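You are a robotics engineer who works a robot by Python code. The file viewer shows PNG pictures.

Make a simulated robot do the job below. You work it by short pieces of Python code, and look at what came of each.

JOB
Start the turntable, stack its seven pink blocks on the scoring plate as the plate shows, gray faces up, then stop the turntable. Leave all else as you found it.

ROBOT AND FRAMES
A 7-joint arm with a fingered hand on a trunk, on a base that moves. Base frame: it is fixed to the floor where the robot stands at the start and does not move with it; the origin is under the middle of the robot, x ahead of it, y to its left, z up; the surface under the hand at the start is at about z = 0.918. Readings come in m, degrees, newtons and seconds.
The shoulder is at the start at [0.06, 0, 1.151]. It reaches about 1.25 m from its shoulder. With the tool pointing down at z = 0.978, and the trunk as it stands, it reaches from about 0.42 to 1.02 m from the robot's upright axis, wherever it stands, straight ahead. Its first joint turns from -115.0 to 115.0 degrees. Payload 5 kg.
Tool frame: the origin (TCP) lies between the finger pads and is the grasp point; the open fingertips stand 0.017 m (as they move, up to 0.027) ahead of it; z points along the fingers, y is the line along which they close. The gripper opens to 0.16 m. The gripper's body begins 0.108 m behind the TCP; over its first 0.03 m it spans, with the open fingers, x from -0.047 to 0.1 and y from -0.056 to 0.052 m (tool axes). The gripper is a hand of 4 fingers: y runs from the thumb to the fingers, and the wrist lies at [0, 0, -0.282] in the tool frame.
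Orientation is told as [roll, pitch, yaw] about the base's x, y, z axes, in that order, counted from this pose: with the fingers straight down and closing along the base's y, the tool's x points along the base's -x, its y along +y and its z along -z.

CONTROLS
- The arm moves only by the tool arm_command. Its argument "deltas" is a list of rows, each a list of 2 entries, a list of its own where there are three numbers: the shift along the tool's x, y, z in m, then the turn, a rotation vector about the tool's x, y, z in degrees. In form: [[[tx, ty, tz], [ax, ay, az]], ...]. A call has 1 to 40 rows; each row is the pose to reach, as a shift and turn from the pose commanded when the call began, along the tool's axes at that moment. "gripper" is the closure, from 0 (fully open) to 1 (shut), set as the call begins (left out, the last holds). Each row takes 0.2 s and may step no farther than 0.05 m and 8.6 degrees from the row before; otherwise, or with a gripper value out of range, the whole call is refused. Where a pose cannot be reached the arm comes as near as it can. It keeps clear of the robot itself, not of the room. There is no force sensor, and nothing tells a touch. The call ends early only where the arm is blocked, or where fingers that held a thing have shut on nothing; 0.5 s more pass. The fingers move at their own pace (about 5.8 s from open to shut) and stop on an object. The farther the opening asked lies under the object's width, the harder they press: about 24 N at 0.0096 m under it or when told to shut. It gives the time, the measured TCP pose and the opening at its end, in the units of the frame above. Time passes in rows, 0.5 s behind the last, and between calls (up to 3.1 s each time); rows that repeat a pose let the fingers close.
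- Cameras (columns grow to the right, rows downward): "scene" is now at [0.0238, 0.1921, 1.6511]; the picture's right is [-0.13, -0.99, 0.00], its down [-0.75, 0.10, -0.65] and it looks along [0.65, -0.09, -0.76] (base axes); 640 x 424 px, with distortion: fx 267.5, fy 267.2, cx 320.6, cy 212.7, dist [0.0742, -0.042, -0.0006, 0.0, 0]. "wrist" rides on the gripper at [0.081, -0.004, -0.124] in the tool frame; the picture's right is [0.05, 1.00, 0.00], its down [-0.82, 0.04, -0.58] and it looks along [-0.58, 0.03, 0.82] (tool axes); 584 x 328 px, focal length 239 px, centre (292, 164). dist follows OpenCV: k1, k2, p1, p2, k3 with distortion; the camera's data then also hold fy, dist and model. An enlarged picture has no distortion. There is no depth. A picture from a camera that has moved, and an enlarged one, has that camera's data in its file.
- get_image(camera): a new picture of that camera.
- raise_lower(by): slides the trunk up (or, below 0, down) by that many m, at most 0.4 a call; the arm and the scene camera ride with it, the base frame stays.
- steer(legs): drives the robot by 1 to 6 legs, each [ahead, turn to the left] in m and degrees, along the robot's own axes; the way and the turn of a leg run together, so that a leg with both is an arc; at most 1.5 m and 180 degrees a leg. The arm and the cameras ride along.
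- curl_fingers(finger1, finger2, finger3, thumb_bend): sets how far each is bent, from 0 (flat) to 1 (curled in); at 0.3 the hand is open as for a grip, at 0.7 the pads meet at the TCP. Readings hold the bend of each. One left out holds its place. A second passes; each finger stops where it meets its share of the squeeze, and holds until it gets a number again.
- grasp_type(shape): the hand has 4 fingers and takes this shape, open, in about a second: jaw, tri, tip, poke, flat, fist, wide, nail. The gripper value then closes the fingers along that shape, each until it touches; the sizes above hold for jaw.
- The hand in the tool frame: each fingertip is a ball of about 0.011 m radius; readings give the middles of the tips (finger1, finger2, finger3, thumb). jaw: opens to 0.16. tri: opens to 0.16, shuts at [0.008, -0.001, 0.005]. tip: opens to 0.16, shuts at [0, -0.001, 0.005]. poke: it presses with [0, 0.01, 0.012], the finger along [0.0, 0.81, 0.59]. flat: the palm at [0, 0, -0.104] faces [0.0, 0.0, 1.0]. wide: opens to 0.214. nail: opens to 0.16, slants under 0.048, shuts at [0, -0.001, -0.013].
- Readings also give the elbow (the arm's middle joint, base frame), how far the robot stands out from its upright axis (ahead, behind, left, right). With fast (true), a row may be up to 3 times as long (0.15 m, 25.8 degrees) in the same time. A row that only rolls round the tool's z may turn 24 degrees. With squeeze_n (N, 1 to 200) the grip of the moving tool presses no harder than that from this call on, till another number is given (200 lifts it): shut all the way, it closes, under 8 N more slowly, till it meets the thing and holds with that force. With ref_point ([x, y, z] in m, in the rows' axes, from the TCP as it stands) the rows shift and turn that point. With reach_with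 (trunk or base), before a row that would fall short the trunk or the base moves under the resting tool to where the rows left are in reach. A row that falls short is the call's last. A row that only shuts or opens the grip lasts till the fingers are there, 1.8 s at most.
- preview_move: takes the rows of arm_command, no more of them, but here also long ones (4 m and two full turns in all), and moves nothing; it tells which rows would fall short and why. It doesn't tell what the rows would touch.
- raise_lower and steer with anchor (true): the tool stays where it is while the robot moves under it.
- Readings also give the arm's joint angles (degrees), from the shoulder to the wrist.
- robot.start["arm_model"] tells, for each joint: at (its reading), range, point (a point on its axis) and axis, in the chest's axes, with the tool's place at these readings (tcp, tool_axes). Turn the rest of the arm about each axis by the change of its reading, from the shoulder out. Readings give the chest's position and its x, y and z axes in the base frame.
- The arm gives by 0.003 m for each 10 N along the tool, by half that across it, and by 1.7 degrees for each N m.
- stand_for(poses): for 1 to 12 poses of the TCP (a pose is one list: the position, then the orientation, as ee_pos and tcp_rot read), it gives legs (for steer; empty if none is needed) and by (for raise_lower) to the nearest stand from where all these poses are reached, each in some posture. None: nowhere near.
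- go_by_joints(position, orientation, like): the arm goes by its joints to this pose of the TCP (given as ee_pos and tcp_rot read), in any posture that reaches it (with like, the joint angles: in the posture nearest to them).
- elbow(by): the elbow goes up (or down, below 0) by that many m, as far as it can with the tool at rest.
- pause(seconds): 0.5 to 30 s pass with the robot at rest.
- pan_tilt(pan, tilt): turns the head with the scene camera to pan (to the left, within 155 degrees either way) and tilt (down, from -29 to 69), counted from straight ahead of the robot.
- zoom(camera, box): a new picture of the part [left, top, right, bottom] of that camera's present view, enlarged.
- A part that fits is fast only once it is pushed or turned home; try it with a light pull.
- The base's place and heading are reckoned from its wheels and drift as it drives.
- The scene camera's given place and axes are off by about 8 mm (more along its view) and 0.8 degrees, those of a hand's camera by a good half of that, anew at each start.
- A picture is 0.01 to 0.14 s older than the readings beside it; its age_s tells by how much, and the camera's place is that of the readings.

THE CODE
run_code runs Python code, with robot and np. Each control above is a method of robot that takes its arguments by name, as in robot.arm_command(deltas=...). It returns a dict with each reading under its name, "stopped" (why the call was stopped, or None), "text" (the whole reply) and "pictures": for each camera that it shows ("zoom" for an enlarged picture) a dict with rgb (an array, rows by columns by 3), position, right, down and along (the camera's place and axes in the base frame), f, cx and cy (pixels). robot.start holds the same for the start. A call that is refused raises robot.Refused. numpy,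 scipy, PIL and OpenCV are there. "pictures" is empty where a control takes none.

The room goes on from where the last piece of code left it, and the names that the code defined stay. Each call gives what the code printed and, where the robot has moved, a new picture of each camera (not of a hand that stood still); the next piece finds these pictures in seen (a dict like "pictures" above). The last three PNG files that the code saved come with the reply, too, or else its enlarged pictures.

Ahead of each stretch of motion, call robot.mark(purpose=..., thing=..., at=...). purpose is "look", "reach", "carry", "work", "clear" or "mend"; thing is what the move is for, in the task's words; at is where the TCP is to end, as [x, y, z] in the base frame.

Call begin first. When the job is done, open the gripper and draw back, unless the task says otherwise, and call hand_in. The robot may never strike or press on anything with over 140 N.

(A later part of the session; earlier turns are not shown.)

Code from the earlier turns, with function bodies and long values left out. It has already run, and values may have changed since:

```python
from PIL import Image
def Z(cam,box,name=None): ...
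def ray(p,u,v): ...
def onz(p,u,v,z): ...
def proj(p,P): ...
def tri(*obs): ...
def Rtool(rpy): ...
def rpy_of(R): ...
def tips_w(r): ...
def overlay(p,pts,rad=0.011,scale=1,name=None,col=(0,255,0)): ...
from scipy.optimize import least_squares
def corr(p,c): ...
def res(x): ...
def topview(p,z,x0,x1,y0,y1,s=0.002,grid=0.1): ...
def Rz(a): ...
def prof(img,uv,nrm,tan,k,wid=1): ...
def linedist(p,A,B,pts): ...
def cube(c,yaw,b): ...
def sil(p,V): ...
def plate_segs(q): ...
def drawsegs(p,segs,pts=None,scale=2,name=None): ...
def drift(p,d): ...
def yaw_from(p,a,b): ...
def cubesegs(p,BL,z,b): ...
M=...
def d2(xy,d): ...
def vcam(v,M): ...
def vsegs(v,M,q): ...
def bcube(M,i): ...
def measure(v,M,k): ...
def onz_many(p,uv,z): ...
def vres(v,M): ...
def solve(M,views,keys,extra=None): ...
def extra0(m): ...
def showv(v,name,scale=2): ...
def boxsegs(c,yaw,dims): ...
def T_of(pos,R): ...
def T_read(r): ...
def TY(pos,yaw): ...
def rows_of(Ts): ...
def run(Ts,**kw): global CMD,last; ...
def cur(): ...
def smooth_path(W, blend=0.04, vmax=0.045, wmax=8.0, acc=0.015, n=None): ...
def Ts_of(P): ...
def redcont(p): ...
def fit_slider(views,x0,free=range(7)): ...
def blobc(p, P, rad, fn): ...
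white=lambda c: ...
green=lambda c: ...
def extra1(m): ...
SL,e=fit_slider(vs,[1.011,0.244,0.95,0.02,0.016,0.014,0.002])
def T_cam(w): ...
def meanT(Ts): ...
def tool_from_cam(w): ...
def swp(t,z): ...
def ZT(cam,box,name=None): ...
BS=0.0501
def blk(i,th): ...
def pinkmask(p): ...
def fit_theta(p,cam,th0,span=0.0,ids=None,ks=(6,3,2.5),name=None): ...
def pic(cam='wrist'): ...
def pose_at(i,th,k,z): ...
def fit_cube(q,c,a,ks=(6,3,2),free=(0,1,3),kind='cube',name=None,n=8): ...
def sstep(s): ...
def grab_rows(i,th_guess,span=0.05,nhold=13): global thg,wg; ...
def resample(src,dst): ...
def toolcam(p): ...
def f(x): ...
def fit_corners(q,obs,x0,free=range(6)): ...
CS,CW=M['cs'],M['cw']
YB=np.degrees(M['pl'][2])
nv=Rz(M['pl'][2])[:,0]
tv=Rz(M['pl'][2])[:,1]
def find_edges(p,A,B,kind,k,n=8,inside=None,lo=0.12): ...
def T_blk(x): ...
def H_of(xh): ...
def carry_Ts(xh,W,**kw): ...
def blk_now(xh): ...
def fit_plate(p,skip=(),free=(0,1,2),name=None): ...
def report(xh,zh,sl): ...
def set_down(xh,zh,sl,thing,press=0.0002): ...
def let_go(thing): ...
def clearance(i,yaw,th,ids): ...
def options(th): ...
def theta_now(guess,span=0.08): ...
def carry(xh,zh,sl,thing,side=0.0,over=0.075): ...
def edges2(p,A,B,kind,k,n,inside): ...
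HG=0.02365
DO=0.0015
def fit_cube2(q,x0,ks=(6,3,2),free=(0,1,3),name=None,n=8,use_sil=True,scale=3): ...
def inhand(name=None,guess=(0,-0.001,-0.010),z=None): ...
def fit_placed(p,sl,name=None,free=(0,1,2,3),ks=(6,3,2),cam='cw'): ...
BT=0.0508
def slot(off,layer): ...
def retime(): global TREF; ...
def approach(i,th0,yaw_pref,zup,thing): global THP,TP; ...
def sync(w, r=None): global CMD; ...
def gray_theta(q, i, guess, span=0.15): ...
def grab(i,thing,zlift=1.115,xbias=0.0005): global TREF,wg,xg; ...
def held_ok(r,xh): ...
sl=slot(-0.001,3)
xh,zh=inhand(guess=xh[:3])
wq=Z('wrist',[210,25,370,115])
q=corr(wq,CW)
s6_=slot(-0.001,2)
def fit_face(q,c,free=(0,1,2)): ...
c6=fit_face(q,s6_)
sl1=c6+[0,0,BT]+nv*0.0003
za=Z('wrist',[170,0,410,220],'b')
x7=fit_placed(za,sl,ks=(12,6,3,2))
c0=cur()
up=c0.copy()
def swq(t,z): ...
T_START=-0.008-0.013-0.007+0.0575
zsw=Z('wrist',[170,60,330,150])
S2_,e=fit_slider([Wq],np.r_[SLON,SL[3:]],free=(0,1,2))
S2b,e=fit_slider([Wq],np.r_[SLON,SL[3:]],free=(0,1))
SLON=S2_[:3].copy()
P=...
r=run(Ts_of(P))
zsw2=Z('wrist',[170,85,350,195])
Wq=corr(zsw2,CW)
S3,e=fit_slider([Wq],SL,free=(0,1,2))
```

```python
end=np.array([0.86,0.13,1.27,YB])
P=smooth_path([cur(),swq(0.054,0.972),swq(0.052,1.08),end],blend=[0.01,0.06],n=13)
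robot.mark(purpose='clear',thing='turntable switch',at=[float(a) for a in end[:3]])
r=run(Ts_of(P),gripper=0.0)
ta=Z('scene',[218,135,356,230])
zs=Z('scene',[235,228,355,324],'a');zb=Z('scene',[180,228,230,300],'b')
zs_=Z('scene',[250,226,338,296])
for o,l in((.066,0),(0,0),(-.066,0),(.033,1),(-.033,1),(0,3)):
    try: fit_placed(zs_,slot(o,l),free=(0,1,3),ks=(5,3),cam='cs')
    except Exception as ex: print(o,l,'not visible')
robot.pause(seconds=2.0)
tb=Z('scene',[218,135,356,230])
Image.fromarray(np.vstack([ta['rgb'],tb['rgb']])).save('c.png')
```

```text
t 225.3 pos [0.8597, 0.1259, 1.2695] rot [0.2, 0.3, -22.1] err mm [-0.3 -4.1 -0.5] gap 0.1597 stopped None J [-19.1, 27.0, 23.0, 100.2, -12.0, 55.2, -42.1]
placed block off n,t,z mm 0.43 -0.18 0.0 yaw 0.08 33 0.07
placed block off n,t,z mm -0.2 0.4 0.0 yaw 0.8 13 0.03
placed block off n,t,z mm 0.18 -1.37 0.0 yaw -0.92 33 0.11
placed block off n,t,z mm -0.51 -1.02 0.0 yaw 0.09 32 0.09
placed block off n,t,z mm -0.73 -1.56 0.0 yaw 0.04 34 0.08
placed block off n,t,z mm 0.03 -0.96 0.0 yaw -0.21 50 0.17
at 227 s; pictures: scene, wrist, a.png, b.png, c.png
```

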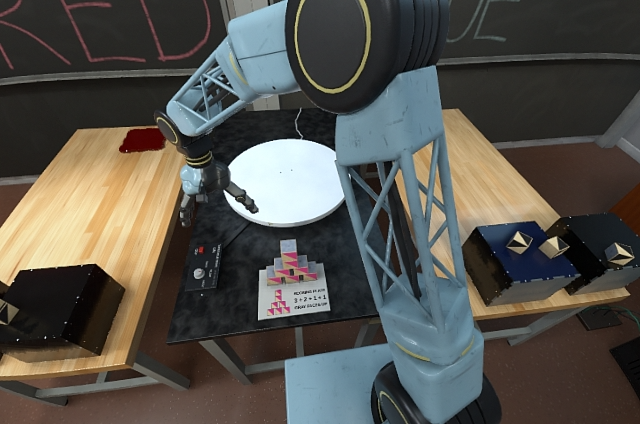

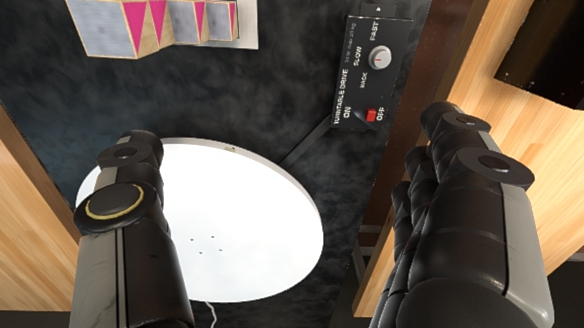

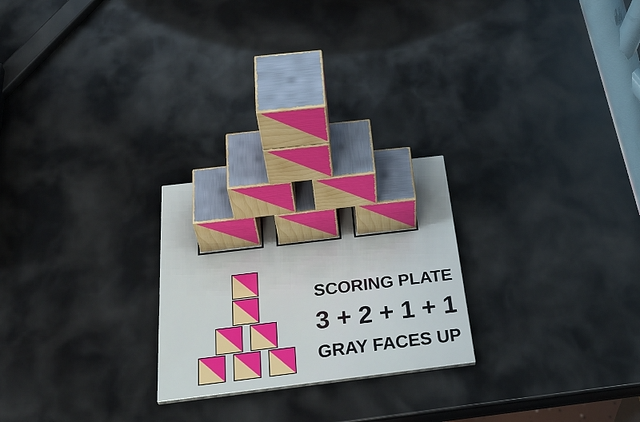

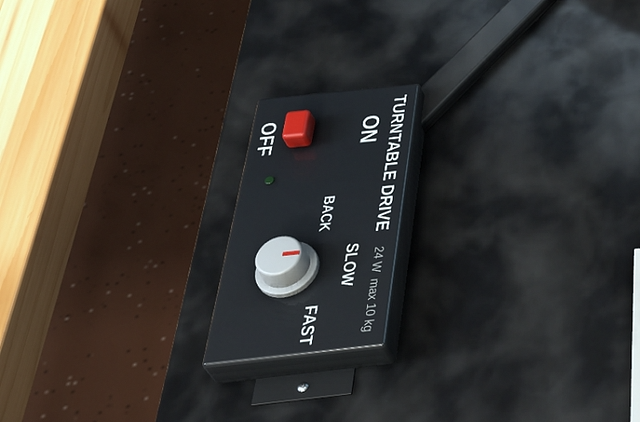

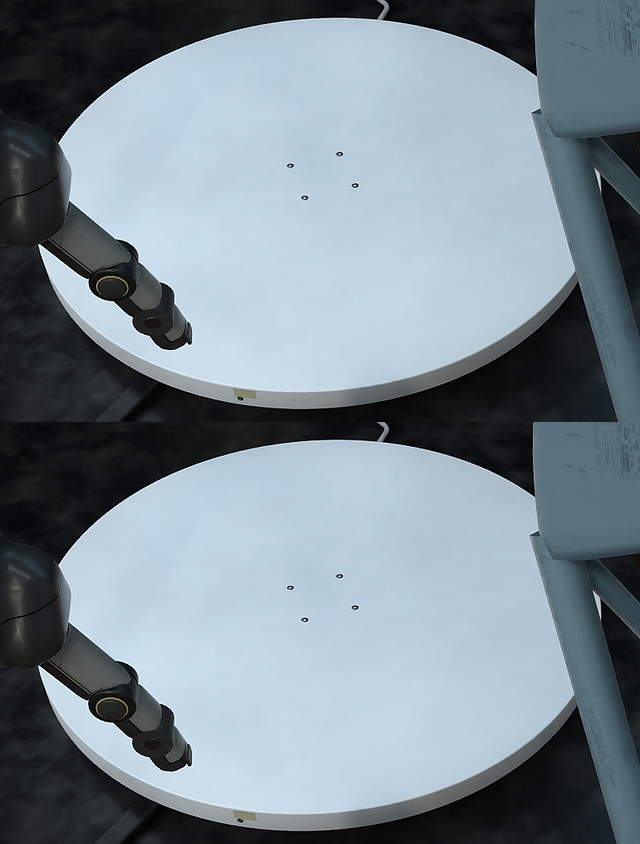

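Request:
hand_in()

```text
Handed in.
```

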